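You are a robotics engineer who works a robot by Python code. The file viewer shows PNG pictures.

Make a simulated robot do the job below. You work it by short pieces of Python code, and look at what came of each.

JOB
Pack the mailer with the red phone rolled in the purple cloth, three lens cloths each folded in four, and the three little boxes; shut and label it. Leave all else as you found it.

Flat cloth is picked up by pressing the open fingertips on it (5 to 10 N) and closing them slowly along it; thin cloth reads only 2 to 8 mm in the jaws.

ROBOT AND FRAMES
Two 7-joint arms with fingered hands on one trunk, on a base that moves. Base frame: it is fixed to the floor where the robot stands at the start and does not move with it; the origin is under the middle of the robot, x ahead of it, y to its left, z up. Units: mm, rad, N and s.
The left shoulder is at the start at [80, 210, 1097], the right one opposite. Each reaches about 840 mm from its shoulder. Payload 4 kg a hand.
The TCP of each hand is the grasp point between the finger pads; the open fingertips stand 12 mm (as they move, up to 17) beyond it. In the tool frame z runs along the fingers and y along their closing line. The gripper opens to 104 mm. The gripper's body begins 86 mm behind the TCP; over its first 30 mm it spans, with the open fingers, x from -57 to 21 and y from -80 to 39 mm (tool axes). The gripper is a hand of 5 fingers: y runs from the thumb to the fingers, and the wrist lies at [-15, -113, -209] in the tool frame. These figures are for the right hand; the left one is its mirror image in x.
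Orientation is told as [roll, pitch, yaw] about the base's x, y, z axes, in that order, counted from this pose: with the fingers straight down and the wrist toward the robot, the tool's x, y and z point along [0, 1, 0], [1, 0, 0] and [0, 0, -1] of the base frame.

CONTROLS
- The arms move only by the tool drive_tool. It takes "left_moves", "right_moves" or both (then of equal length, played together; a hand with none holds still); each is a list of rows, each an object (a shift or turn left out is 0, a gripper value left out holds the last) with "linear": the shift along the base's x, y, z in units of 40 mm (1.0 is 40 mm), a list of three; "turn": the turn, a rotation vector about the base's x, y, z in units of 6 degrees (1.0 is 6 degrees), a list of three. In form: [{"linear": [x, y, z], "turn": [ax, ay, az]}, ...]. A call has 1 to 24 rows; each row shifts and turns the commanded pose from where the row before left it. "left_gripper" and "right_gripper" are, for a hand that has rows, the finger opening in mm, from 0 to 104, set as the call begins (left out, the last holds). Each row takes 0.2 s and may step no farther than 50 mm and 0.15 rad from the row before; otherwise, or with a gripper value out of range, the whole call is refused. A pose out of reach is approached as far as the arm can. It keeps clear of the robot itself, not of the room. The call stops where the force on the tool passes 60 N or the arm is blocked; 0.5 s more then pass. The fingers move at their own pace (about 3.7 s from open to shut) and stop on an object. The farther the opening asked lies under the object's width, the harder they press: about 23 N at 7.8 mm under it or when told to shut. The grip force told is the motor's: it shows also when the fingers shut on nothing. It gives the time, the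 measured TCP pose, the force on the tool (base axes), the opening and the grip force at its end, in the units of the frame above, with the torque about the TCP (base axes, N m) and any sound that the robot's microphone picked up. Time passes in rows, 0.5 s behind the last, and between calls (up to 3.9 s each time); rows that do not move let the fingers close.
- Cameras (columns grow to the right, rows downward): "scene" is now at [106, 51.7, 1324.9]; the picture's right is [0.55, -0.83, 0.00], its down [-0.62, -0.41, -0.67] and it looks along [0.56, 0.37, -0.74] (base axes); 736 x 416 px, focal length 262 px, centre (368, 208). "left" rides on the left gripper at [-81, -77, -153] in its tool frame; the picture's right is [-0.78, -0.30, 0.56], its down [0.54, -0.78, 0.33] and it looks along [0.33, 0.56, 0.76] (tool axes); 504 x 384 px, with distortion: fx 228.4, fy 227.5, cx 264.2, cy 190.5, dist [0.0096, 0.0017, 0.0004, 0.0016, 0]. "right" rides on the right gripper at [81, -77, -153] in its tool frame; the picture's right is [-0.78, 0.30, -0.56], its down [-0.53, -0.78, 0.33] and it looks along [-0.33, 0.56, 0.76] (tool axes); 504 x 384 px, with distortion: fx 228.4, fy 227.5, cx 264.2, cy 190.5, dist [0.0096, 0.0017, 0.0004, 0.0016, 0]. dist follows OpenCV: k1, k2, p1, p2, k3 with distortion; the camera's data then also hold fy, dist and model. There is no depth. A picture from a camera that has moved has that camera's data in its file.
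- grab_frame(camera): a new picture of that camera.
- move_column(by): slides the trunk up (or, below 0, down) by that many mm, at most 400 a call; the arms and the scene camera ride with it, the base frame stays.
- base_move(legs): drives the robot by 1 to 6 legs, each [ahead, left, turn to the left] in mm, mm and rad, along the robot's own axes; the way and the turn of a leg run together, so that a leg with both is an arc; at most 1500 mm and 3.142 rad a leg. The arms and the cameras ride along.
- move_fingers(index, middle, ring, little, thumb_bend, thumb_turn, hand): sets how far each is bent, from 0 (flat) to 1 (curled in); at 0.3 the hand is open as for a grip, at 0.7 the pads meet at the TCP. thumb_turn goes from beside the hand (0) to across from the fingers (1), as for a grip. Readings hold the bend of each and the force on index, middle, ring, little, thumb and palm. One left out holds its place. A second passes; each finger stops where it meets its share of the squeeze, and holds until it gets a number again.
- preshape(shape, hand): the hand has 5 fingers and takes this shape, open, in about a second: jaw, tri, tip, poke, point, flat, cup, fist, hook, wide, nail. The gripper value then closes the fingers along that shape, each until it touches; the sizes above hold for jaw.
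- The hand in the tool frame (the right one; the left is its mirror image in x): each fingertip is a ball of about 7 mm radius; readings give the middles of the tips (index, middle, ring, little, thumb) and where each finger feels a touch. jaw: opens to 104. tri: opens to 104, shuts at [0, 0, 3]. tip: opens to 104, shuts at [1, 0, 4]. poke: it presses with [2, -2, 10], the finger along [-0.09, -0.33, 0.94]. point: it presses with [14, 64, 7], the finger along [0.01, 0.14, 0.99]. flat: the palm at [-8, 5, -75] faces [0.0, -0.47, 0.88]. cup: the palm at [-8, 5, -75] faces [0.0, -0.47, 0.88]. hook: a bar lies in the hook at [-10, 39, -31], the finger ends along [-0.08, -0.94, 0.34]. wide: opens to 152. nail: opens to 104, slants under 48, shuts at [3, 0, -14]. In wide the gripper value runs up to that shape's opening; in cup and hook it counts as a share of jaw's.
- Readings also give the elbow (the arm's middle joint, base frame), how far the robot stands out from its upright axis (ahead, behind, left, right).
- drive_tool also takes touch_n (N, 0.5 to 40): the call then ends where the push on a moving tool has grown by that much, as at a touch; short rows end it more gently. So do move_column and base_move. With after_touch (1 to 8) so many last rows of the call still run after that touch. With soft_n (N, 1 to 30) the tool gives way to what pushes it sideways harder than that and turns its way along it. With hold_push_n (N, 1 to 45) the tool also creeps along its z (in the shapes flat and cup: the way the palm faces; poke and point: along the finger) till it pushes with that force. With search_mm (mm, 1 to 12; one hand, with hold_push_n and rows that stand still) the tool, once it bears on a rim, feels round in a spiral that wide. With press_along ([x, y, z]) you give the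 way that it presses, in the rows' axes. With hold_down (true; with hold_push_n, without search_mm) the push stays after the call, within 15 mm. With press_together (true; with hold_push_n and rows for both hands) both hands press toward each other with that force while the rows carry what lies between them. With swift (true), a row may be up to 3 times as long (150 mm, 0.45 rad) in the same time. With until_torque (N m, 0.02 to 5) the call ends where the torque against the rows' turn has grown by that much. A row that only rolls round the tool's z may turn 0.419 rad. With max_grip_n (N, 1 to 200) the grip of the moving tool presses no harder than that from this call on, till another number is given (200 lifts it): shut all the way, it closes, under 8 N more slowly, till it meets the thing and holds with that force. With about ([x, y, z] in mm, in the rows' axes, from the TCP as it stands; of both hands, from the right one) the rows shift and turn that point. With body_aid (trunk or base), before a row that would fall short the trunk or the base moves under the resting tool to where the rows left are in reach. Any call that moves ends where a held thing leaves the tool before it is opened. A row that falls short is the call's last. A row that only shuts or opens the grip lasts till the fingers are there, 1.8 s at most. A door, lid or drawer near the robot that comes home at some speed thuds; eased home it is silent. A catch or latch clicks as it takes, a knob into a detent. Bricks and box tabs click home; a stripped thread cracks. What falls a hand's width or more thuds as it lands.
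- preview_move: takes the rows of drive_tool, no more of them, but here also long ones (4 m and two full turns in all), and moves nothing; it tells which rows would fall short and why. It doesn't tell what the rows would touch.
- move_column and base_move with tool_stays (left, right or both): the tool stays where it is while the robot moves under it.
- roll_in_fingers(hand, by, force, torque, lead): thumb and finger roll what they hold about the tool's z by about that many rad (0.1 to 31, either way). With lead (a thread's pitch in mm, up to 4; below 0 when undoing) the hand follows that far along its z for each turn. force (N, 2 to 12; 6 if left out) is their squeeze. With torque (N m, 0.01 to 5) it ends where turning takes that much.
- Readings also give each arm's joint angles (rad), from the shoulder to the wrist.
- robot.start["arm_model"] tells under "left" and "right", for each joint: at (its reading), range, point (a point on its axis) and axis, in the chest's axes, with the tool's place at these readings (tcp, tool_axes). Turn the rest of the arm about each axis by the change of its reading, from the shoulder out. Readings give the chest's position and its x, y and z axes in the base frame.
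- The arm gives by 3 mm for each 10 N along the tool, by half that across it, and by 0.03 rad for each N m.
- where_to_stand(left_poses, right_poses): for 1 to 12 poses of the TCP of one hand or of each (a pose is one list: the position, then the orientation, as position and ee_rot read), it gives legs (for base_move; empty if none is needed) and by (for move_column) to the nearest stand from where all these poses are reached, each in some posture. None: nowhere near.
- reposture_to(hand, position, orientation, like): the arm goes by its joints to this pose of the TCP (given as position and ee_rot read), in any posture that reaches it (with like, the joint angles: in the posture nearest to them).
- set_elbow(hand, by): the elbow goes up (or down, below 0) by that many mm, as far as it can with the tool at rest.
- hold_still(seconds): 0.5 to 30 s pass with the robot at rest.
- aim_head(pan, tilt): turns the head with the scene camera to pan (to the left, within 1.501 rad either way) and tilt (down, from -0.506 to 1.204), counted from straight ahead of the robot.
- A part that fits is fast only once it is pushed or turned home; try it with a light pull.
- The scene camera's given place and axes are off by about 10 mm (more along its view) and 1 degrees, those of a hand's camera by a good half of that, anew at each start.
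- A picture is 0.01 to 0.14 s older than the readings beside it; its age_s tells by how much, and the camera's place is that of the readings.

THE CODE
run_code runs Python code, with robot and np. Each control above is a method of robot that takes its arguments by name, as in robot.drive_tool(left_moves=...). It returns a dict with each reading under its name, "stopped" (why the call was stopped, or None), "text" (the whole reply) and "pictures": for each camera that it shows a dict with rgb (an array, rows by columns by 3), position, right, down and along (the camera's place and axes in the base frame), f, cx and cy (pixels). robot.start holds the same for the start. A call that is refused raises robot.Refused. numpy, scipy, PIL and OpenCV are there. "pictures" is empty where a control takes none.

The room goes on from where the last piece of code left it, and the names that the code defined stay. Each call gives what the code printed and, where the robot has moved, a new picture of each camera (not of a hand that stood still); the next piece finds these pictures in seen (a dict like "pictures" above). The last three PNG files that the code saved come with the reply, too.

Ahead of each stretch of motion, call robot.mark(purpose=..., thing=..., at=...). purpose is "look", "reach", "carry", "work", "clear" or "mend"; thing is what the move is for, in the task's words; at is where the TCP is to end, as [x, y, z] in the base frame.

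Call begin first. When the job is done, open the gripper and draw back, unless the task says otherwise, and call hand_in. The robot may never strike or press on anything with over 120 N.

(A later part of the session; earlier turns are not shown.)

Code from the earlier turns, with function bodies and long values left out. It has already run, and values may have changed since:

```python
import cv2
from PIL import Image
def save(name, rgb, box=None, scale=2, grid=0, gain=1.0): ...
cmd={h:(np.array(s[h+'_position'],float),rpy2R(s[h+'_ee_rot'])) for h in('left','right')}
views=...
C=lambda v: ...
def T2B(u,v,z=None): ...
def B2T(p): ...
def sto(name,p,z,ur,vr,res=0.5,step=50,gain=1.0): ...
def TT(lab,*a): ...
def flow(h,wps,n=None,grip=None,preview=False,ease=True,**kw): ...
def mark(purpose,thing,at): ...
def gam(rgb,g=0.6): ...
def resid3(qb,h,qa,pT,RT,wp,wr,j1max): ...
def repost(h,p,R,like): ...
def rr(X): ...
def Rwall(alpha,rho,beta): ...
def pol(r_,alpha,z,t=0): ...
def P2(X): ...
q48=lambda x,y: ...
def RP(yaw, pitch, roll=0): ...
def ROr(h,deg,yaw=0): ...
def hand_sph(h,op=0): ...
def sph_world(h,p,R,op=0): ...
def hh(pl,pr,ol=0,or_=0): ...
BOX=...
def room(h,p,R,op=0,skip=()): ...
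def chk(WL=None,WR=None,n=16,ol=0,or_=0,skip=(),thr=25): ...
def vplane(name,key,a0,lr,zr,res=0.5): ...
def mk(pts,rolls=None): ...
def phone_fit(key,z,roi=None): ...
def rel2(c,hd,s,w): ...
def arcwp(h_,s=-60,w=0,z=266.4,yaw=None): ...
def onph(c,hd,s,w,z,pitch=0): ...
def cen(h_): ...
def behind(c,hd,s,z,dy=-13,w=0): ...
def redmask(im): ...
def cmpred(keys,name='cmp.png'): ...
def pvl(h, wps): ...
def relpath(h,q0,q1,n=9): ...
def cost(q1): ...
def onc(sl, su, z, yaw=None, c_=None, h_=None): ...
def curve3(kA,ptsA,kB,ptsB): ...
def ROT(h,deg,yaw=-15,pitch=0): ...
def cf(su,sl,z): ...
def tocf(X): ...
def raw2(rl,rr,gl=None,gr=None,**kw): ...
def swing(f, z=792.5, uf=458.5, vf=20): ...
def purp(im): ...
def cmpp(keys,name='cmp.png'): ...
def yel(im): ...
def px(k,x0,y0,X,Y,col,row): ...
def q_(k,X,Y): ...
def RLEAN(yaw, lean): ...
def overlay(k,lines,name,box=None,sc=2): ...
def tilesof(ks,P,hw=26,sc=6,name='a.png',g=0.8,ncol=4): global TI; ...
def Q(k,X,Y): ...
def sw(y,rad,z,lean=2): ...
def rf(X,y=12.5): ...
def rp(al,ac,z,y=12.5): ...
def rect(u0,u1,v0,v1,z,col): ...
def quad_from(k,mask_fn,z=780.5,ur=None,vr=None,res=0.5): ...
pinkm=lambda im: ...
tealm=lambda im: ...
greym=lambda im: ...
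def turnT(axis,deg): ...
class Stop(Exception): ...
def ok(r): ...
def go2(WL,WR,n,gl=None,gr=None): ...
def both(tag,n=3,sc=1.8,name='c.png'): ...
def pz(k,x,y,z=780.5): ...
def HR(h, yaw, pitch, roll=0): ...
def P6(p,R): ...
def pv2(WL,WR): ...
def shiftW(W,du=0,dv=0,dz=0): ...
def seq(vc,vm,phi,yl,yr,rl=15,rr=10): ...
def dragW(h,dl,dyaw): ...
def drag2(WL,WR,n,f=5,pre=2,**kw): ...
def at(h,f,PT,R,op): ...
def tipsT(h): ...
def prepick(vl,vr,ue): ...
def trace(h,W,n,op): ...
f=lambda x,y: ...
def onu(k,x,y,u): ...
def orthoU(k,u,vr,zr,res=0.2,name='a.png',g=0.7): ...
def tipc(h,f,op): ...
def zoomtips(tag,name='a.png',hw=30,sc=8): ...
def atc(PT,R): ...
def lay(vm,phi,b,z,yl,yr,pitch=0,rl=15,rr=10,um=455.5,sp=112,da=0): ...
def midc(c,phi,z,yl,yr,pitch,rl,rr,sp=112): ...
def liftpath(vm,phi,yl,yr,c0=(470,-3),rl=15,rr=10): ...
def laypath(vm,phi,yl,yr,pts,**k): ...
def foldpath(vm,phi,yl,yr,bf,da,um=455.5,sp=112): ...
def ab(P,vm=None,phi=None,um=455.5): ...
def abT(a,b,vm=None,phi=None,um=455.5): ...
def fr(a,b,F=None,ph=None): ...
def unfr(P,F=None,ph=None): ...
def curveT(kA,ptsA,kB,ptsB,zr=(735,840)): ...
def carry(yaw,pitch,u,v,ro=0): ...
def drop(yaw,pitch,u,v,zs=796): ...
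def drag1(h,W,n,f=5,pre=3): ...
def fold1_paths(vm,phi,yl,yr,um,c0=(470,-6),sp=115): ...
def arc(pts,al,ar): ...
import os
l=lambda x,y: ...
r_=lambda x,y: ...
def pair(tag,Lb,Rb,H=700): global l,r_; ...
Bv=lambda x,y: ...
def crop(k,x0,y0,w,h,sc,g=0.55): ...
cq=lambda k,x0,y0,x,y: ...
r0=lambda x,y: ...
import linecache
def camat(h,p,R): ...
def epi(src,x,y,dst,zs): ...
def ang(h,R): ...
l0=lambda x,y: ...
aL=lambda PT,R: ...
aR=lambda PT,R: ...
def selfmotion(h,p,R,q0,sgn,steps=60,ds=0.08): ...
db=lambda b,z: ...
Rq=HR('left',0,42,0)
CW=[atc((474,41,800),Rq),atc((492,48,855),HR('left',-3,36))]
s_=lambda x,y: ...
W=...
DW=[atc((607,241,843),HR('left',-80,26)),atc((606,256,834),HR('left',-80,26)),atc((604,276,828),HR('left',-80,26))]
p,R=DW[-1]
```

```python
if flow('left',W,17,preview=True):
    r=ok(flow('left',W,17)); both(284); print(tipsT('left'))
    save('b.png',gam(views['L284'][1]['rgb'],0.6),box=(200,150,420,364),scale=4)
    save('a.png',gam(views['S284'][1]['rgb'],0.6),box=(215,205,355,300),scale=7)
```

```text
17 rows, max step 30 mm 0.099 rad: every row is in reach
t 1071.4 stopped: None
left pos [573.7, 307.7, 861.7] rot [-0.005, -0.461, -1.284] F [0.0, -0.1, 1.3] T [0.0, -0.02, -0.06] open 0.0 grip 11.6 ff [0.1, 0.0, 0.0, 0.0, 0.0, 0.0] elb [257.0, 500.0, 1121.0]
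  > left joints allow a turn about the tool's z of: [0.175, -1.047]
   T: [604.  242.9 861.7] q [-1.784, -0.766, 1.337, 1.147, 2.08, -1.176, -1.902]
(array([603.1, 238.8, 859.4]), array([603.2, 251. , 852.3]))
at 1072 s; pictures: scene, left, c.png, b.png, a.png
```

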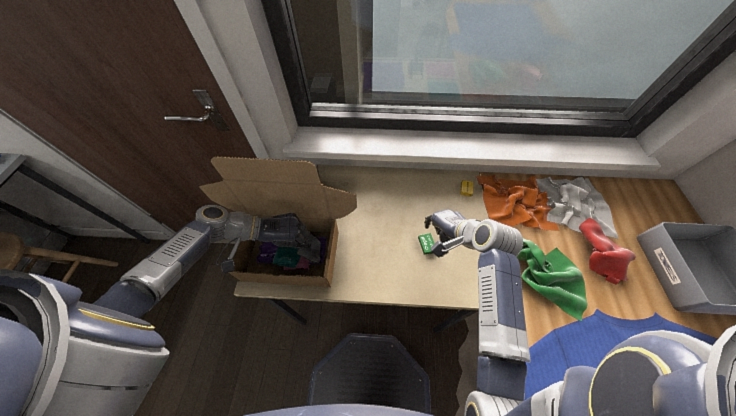

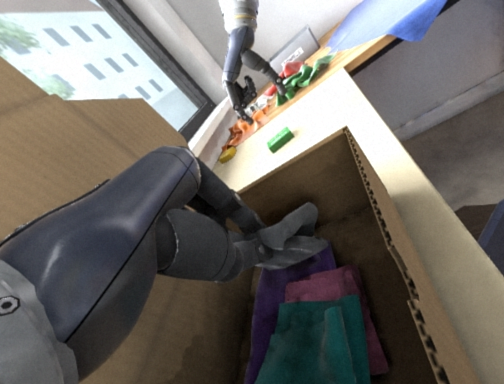

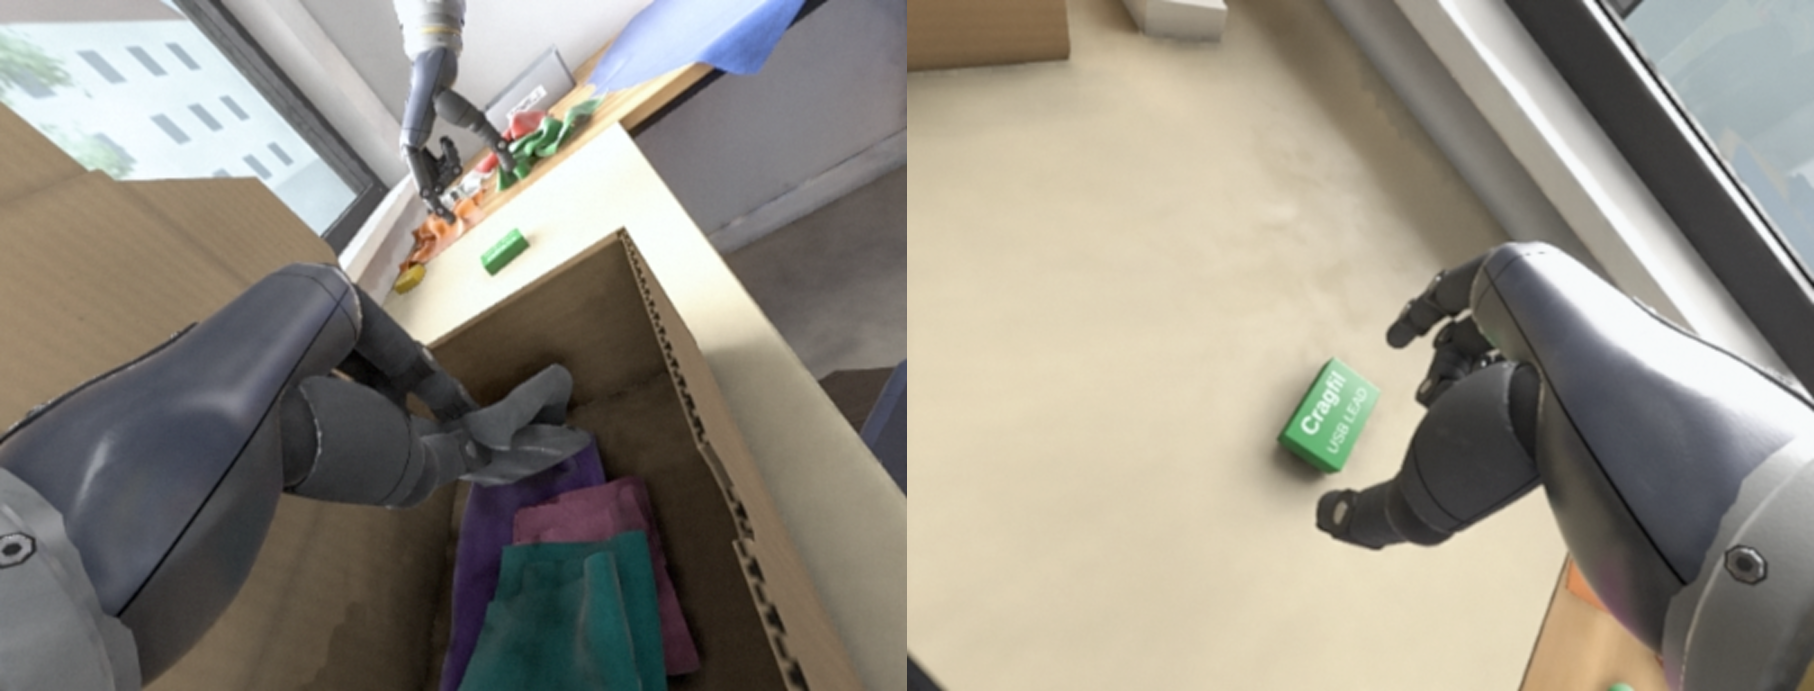

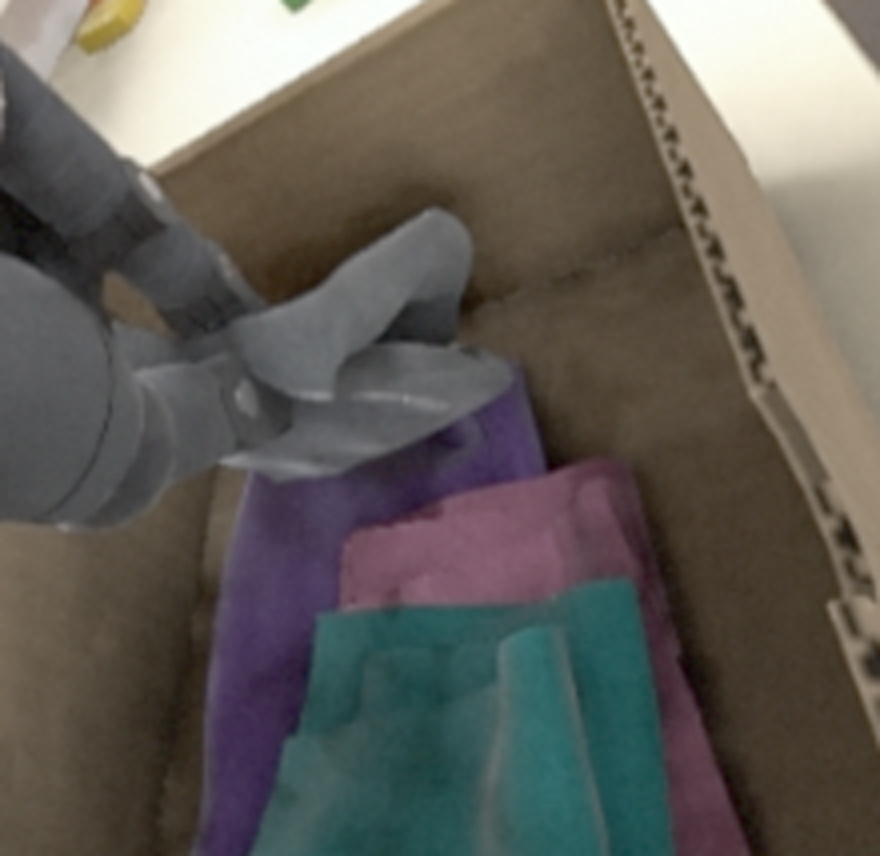

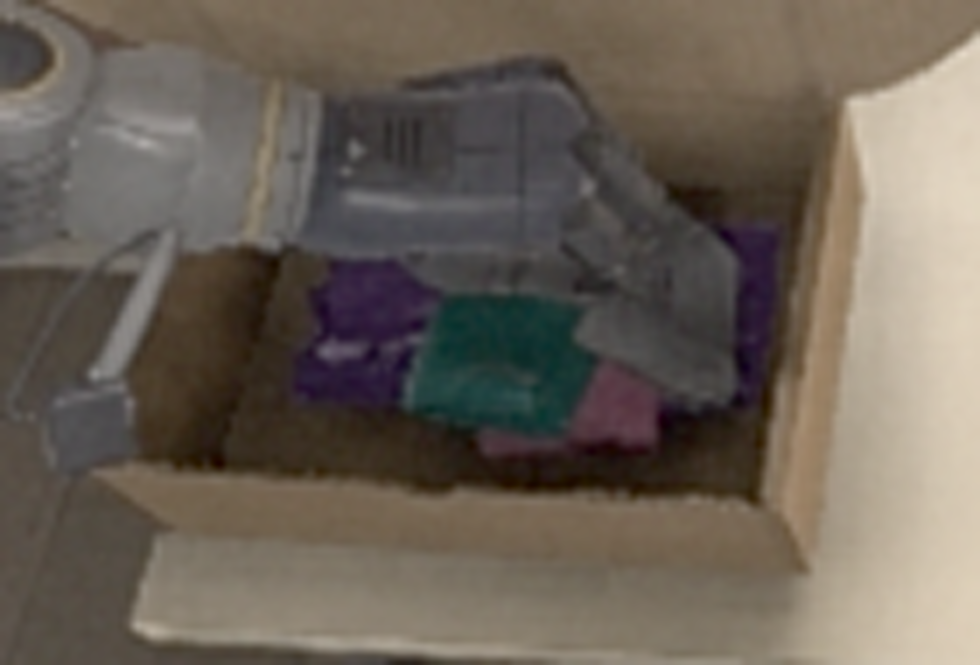

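```python
DW=[atc((608,235,846),HR('left',-80,26)),atc((608,238,838),HR('left',-80,26)),atc((607,252,831),HR('left',-80,27)),atc((606,268,826),HR('left',-80,28))]
p,R=DW[-1]
chk(DW+[(p+T2B(-2,22,-2),R)],None,12,26,74,skip=('table',)); 
if flow('left',DW,9,preview=True):
    r=ok(flow('left',DW,9)); both(285,name='t.png'); os.remove('t.png'); print(tipsT('left'))
    save('b.png',gam(views['L285'][1]['rgb'],0.6),box=(200,130,420,344),scale=4)
    save('a.png',gam(views['S285'][1]['rgb'],0.6),box=(215,205,355,300),scale=7)
```

```text
hand-hand min (274, 7, 25) row 1 | tcp dist [355, 351, 356, 371, 385, 399, 407]
   left {'back': ((16, 12), 3), 'rightw': ((22, 6), 3), 'lid': ((13, 13), 2)}
   right {}
9 rows, max step 7 mm 0.008 rad: every row is in reach
t 1074.0 stopped: None
left pos [570.1, 336.0, 829.9] rot [-0.003, -0.487, -1.284] F [-0.7, -0.3, 1.9] T [0.25, -0.09, 0.11] open 0.0 grip 11.8 ff [0.0, 0.0, 0.0, 0.0, 0.0, 0.0] elb [271.0, 492.0, 1115.0]
  > left joints allow a turn about the tool's z of: [0.0, -1.222]
   T: [603.5 271.4 829.9] q [-1.854, -0.738, 1.4, 0.916, 2.14, -1.276, -2.073]
(array([602.6, 267.3, 827.7]), array([602.8, 279.3, 820.3]))
at 1074 s; pictures: scene, left, b.png, a.png
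```

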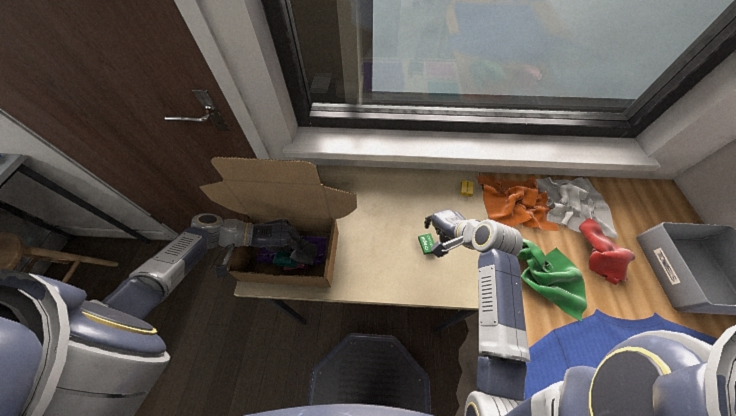

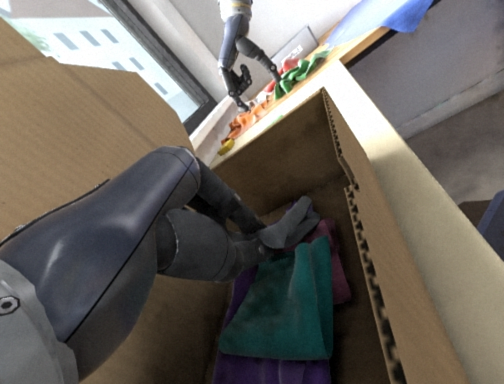

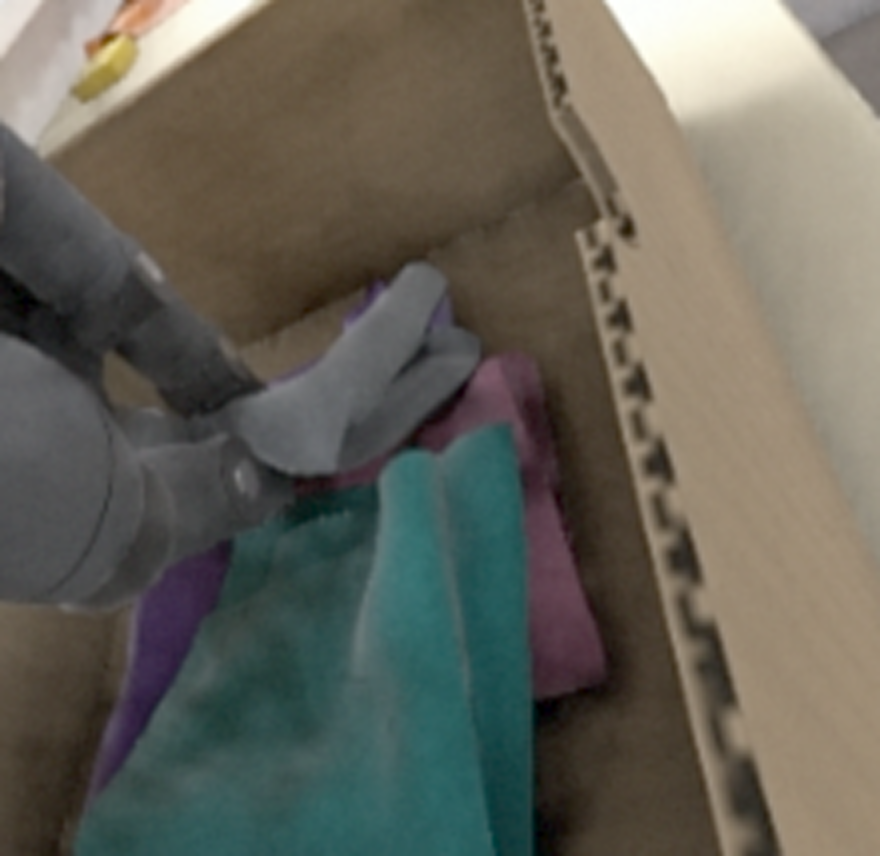

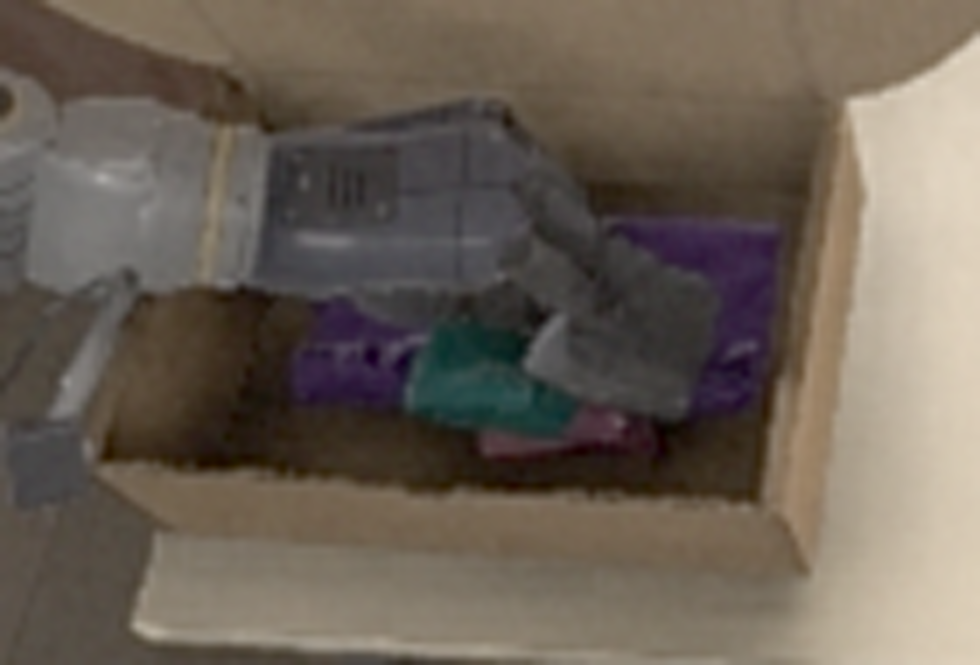

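```python
p,R=cmd['left']
W0=[at('left','thumb',(606,279,820.5),R,13),at('left','thumb',(605,292,821),R,26),at('left','thumb',(603,304,822),R,26)]
pe=W0[-1][0]
W=[(pe+T2B(-1,3,25),R),(pe+T2B(-8,-8,100),HR('left',-72,22))]
chk(W0+W,None,12,26,74,skip=('table',)); g=flow('left',W0+W,14,preview=True)
if g:
    mark('clear','grey lens cloth',W[-1][0])
    r=ok(flow('left',W0,6,grip=26)); print(tipsT('left'))
    both(286,name='t.png'); os.remove('t.png')
    save('b.png',gam(views['L286'][1]['rgb'],0.6),box=(200,130,420,344),scale=4)
    save('a.png',gam(views['S286'][1]['rgb'],0.6),box=(215,205,355,300),scale=7)
```

```text
hand-hand min (293, 7, 25) row 12 | tcp dist [385, 398, 404, 404, 403, 402, 400]
   left {'back': ((15, 12), 1), 'lid': ((13, 13), 1)}
   right {}
14 rows, max step 12 mm 0.023 rad: every row is in reach
t 1075.4 stopped: None
left pos [568.5, 353.3, 835.3] rot [-0.003, -0.487, -1.284] F [-0.7, -1.1, -0.2] T [0.01, -0.14, 0.19] open 28.6 grip 0.0 ff [0.0, 0.0, 0.0, 0.1, 0.1, 0.0] elb [267.1, 486.0, 1109.0]
  > left joints allow a turn about the tool's z of: [0.0, -1.222]
   T: [603.8 288.8 835.3] q [-1.843, -0.716, 1.506, 0.892, 2.049, -1.356, -2.059]
(array([606.5, 269.3, 841.4]), array([600.4, 305.5, 822.8]))
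at 1075 s; pictures: scene, left, b.png, a.png
```

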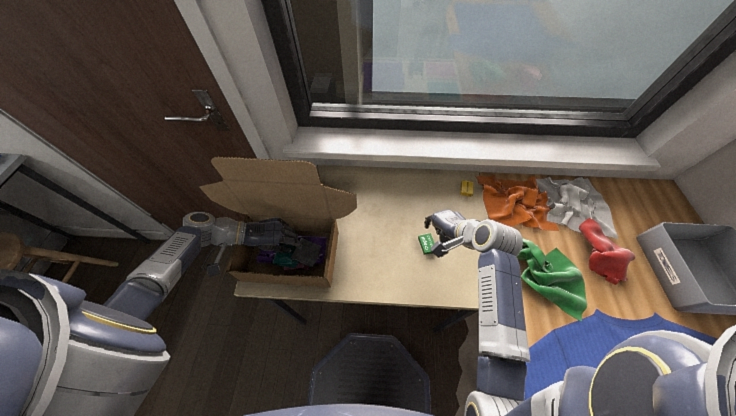

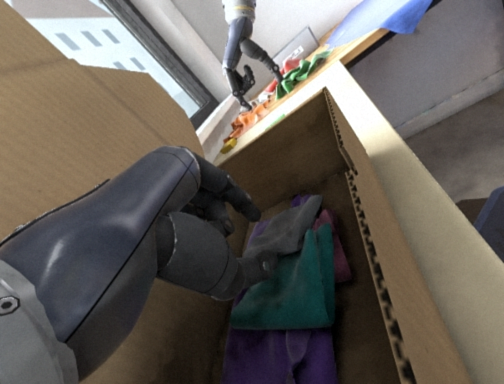

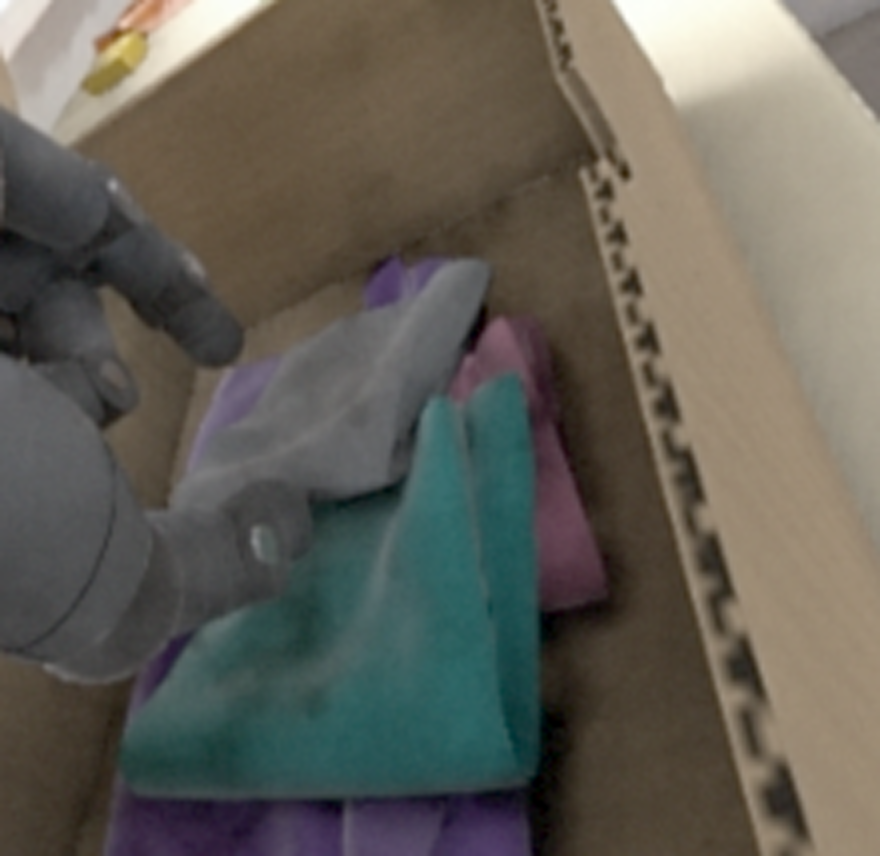

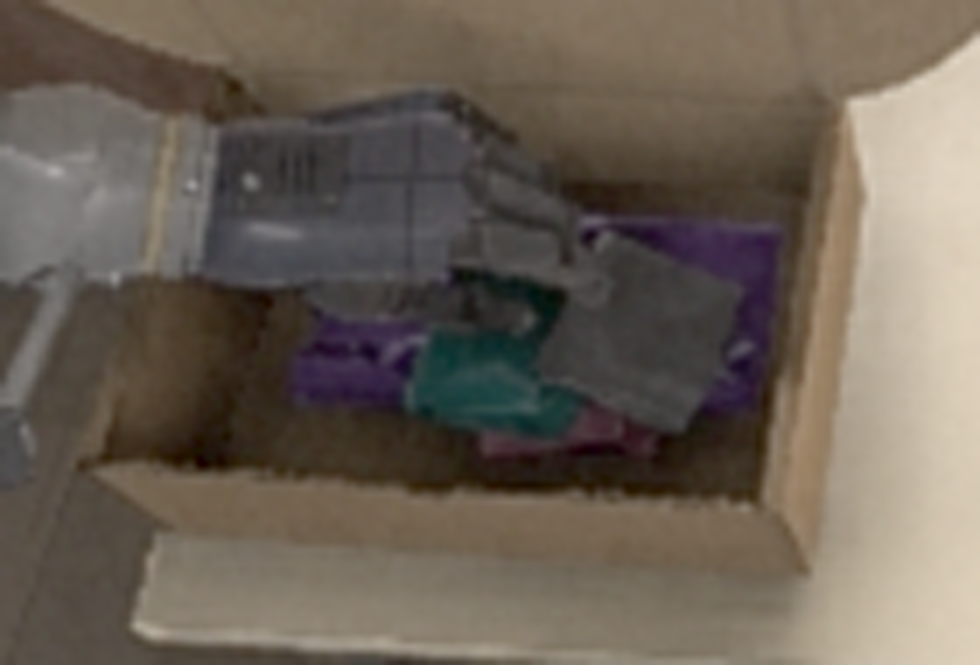

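```python
W=[(pe+T2B(-1,1,25),R),(pe+T2B(-14,-14,105),HR('left',-66,18))]
chk(W,None,8,26,74,skip=('table',))
if flow('left',W,7,preview=True):
    r=ok(flow('left',W,7)); both(287,n=8)
    sto('a.png',C('L287'),804,(530,680),(190,380),0.2,20,gain=2.0)
    sto('b.png',C('S287'),804,(500,690),(170,450),0.3,20,gain=2.0)
```

```text
hand-hand min (282, 7, 25) row 8 | tcp dist [403, 402, 401, 398, 395]
   left {'back': ((17, 12), 0), 'lid': ((15, 13), 0)}
   right {}
7 rows, max step 21 mm 0.066 rad: every row is in reach
t 1077.0 stopped: None
left pos [556.3, 337.9, 940.4] rot [-0.004, -0.318, -1.042] F [0.7, 0.4, -0.7] T [-0.1, 0.14, -0.38] open 28.6 grip 0.2 ff [0.0, 0.1, 0.0, 0.0, 0.1, 0.0] elb [183.0, 508.0, 1142.9]
  > left joints allow a turn about the tool's z of: [0.873, -2.967]
   T: [590.  274.8 940.4] q [-1.449, -0.859, 1.29, 1.628, 1.796, -1.045, -1.407]
at 1077 s; pictures: scene, left, c.png, a.png, b.png
```

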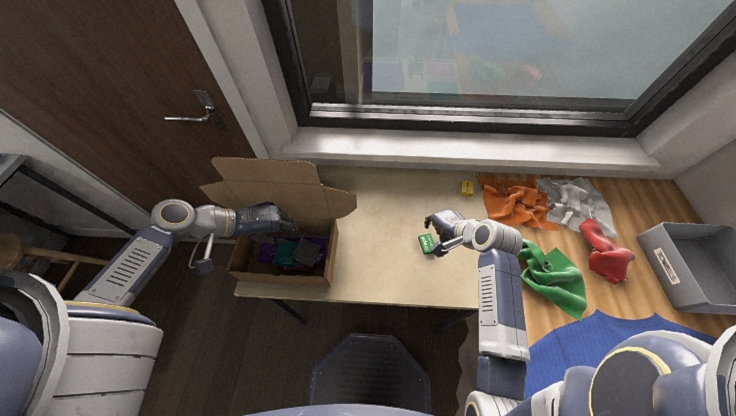

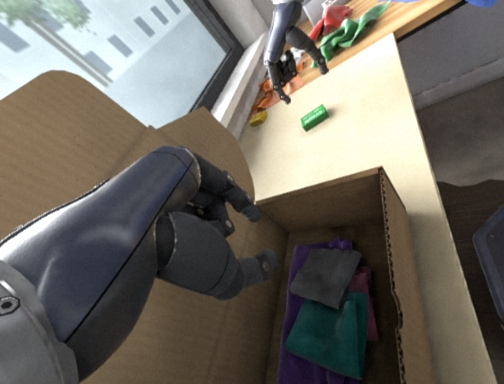

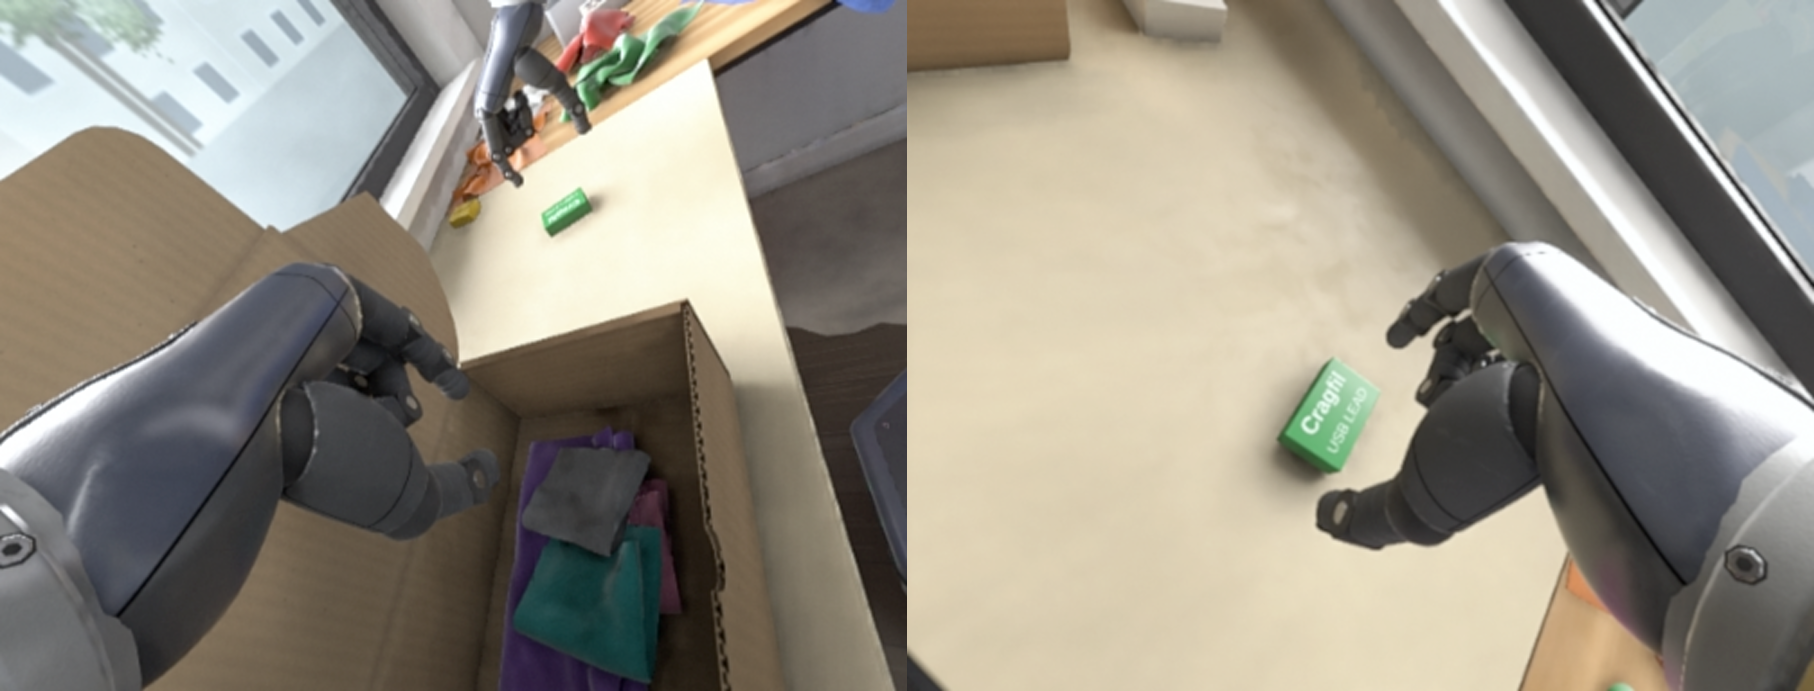

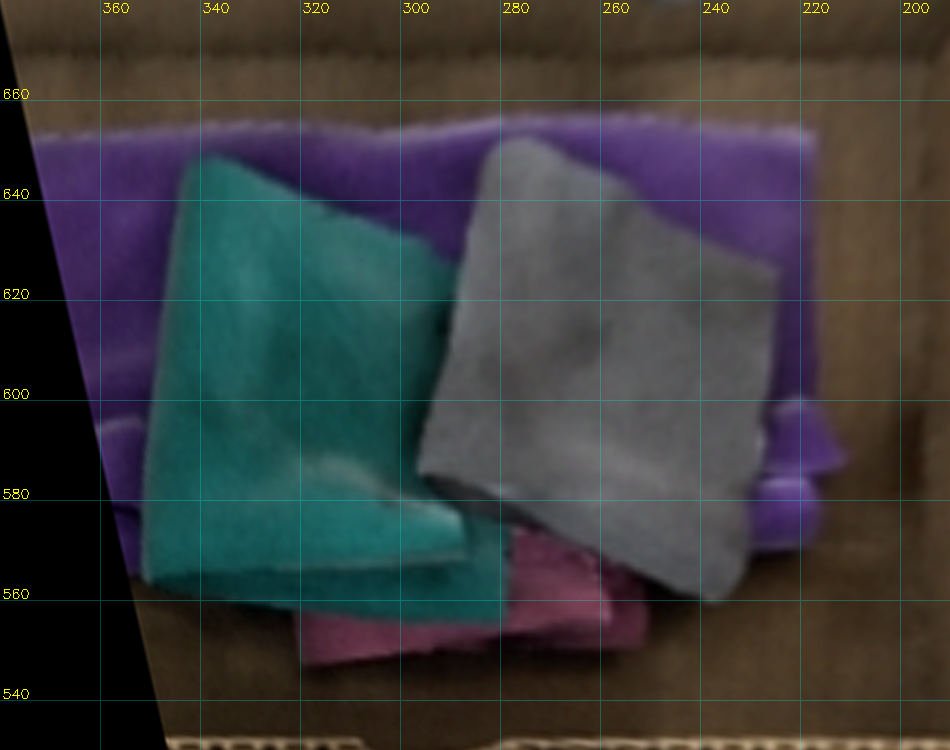

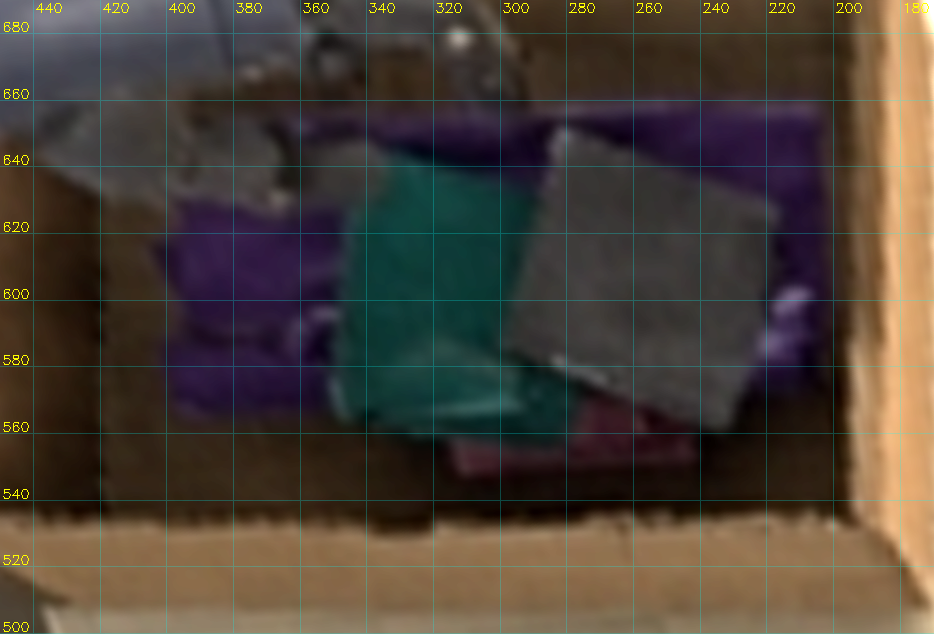

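```python
ims=[crop('L279',40,20,100,100,6,0.8),crop('L278',50,10,100,100,6,0.8),crop('R272',290,0,70,70,600/70,0.8)]
ims2=[crop('R270',424,130,80,80,7.5,0.8),crop('R254',255,65,70,70,600/70,0.8),crop('R255',345,80,70,70,600/70,0.8)]
Image.fromarray(np.vstack([np.hstack(ims),np.hstack(ims2)])).save('z.png')
print(BOX)
```

```text
{'front': ((511, 515), (174, 442), (780, 872)), 'back': ((679, 684), (174, 442), (780, 872)), 'rightw': ((511, 683), (174, 185), (780, 872)), 'leftw': ((511, 683), (432, 442), (780, 872)), 'lid': ((680, 690), (186, 428), (872, 1125)), 'dustR': ((680, 690), (107, 190), (895, 1030)), 'dustL': ((680, 690), (425, 511), (895, 1030)), 'table': ((479, 968), (-321, 445), (750, 780)), 'sill': ((942, 1100), (-900, 500), (845, 885)), 'wood': ((0, 968), (-1100, -312), (740, 790))}
at 1077 s; pictures: z.png
```

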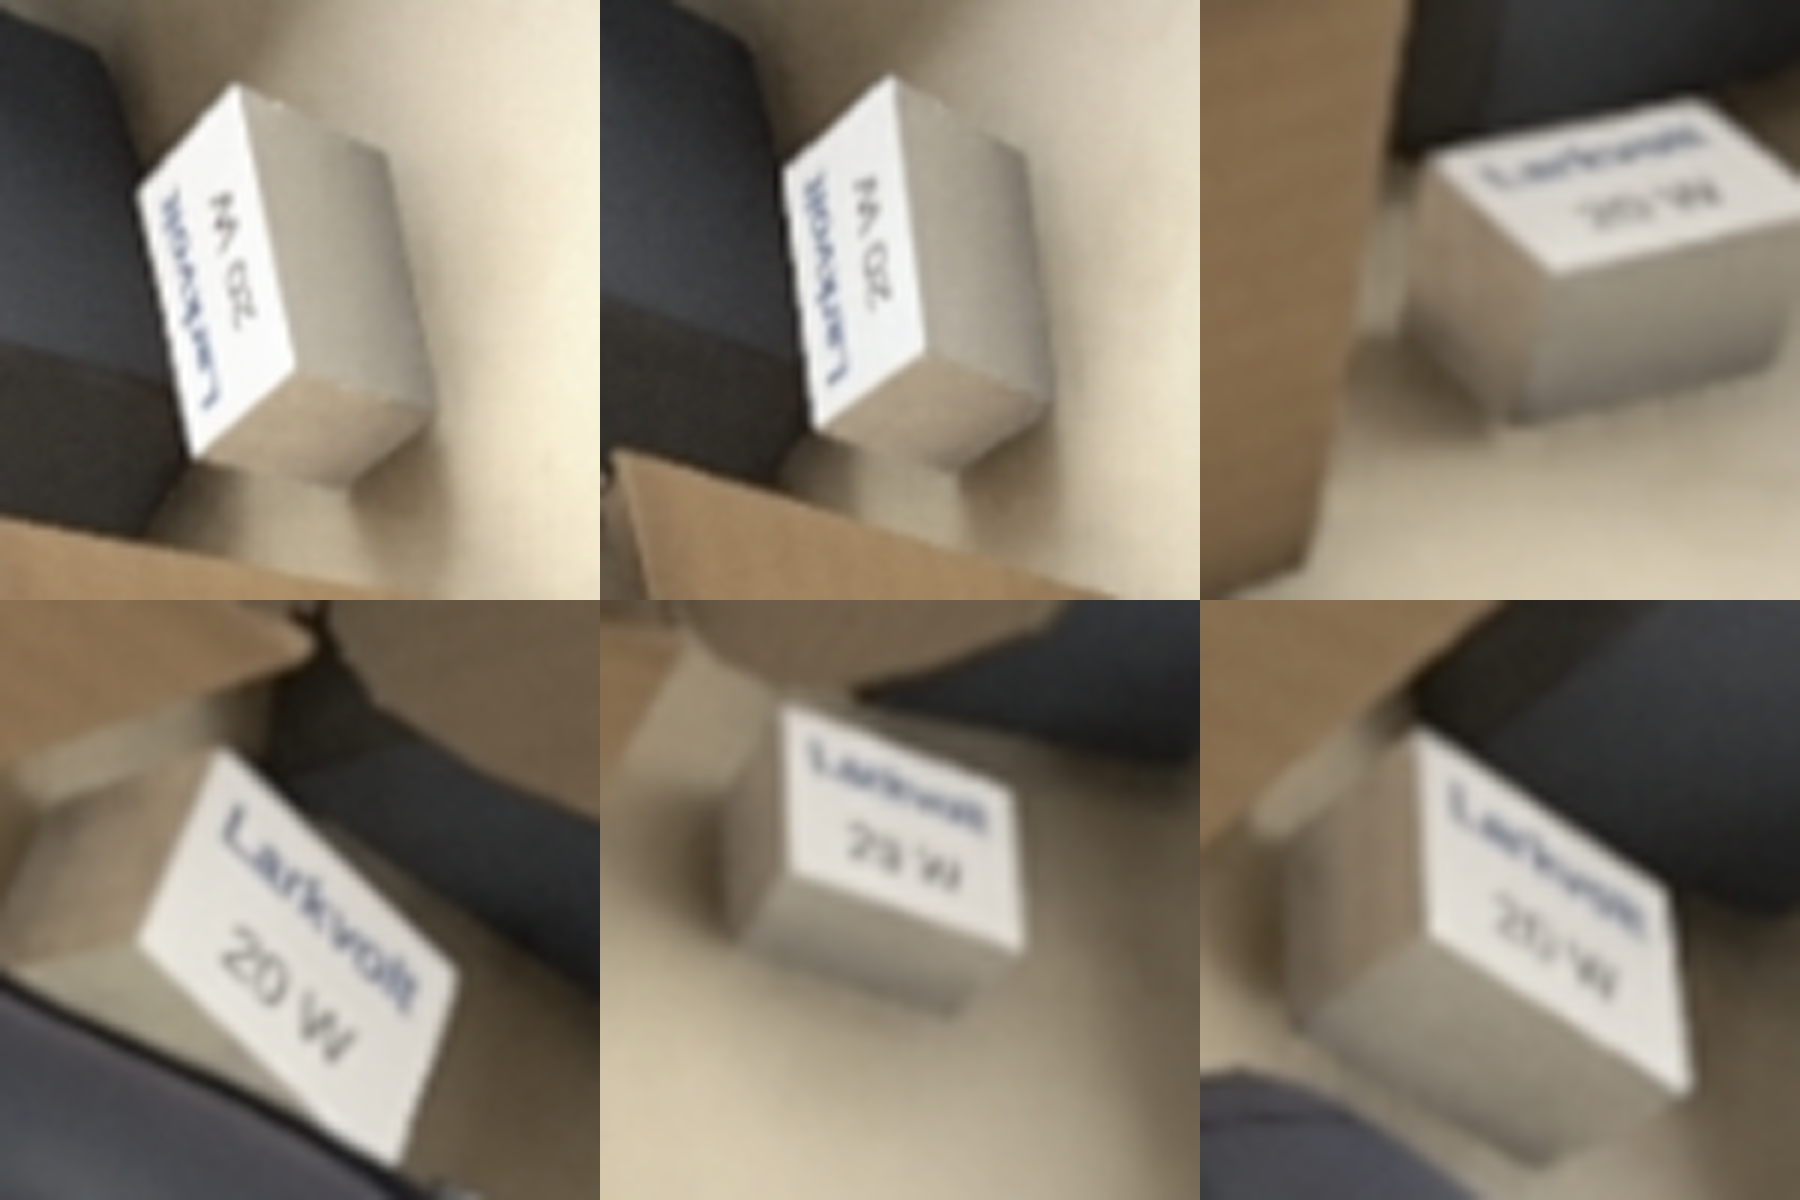

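```python
def px(o,sc,p): return (o[0]+(p[0]+.5)/sc-.5, o[1]+(p[1]+.5)/sc-.5)
D={'L279':((40,20),6,dict(nl=(196,456),nr=(297,370),fr=(238,83),fl=(137,192))),
   'L278':((50,10),6,dict(nl=(218,432),nr=(323,352),fr=(291,75),fl=(183,170))),
   'R270':((424,130),7.5,dict(nl=(221,146),nr=(139,342),fl=(459,373),fr=(398,563))),
   'R254':((255,65),8.571,dict(nl=(185,107),nr=(192,270),fl=(412,190),fr=(424,350))),
   'R255':((345,80),8.571,dict(nl=(216,130),nr=(230,335),fl=(466,290),fr=(491,490)))}
Wc={}
for c in ('nl','nr','fr','fl'):
    Wc[c]=B2T(TT(c,*[(v,)+px(o,s,d[c]) for v,(o,s,d) in D.items()]))
for c in Wc: Wc[c]=np.array(Wc[c],float)
print(np.mean(list(Wc.values()),0))
for a,b in (('nl','nr'),('nr','fr'),('fr','fl'),('fl','nl')):
    d=Wc[b]-Wc[a]; print(a,b,np.linalg.norm(d).round(1),np.degrees(np.arctan2(d[1],d[0])).round(1))
tiles=[]
for v,(o,s,d) in D.items():
    w=int(600/s); im=crop(v,o[0],o[1],w,w,s); tiles.append(cv2.resize(im,(600,600)))
Image.fromarray(np.vstack([np.hstack(tiles[:3]),np.hstack(tiles[3:]+[np.zeros_like(tiles[0])])])).save('a.png')
save('b.png',views['S287'][1]['rgb'],None,2) if False else Image.fromarray(cv2.resize(gam(views['S287'][1]['rgb'],0.8),None,fx=2.4,fy=2.4,interpolation=cv2.INTER_CUBIC)).save('b.png')
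Image.fromarray(np.hstack([cv2.resize(gam(views[k][1]['rgb'],0.8),None,fx=1.8,fy=1.8,interpolation=cv2.INTER_CUBIC) for k in('L287','R287')])).save('c.png')
```

```text
nl [754.8 231.1 808.5] [1.0, 2.1, 1.0, 1.7, 0.6]
nr [745.9 186.4 809.3] [1.1, 2.0, 0.9, 1.3, 1.1]
fr [806.9 178.7 807.6] [1.0, 1.3, 1.7, 1.5, 1.3]
fl [813.4 220.9 809. ] [1.8, 1.4, 0.8, 1.5, 0.9]
[780.3 204.3 808.6]
nl nr 45.6 -101.3
nr fr 61.6 -7.2
fr fl 42.7 81.3
fl nl 59.5 170.1
at 1077 s; pictures: a.png, b.png, c.png
```

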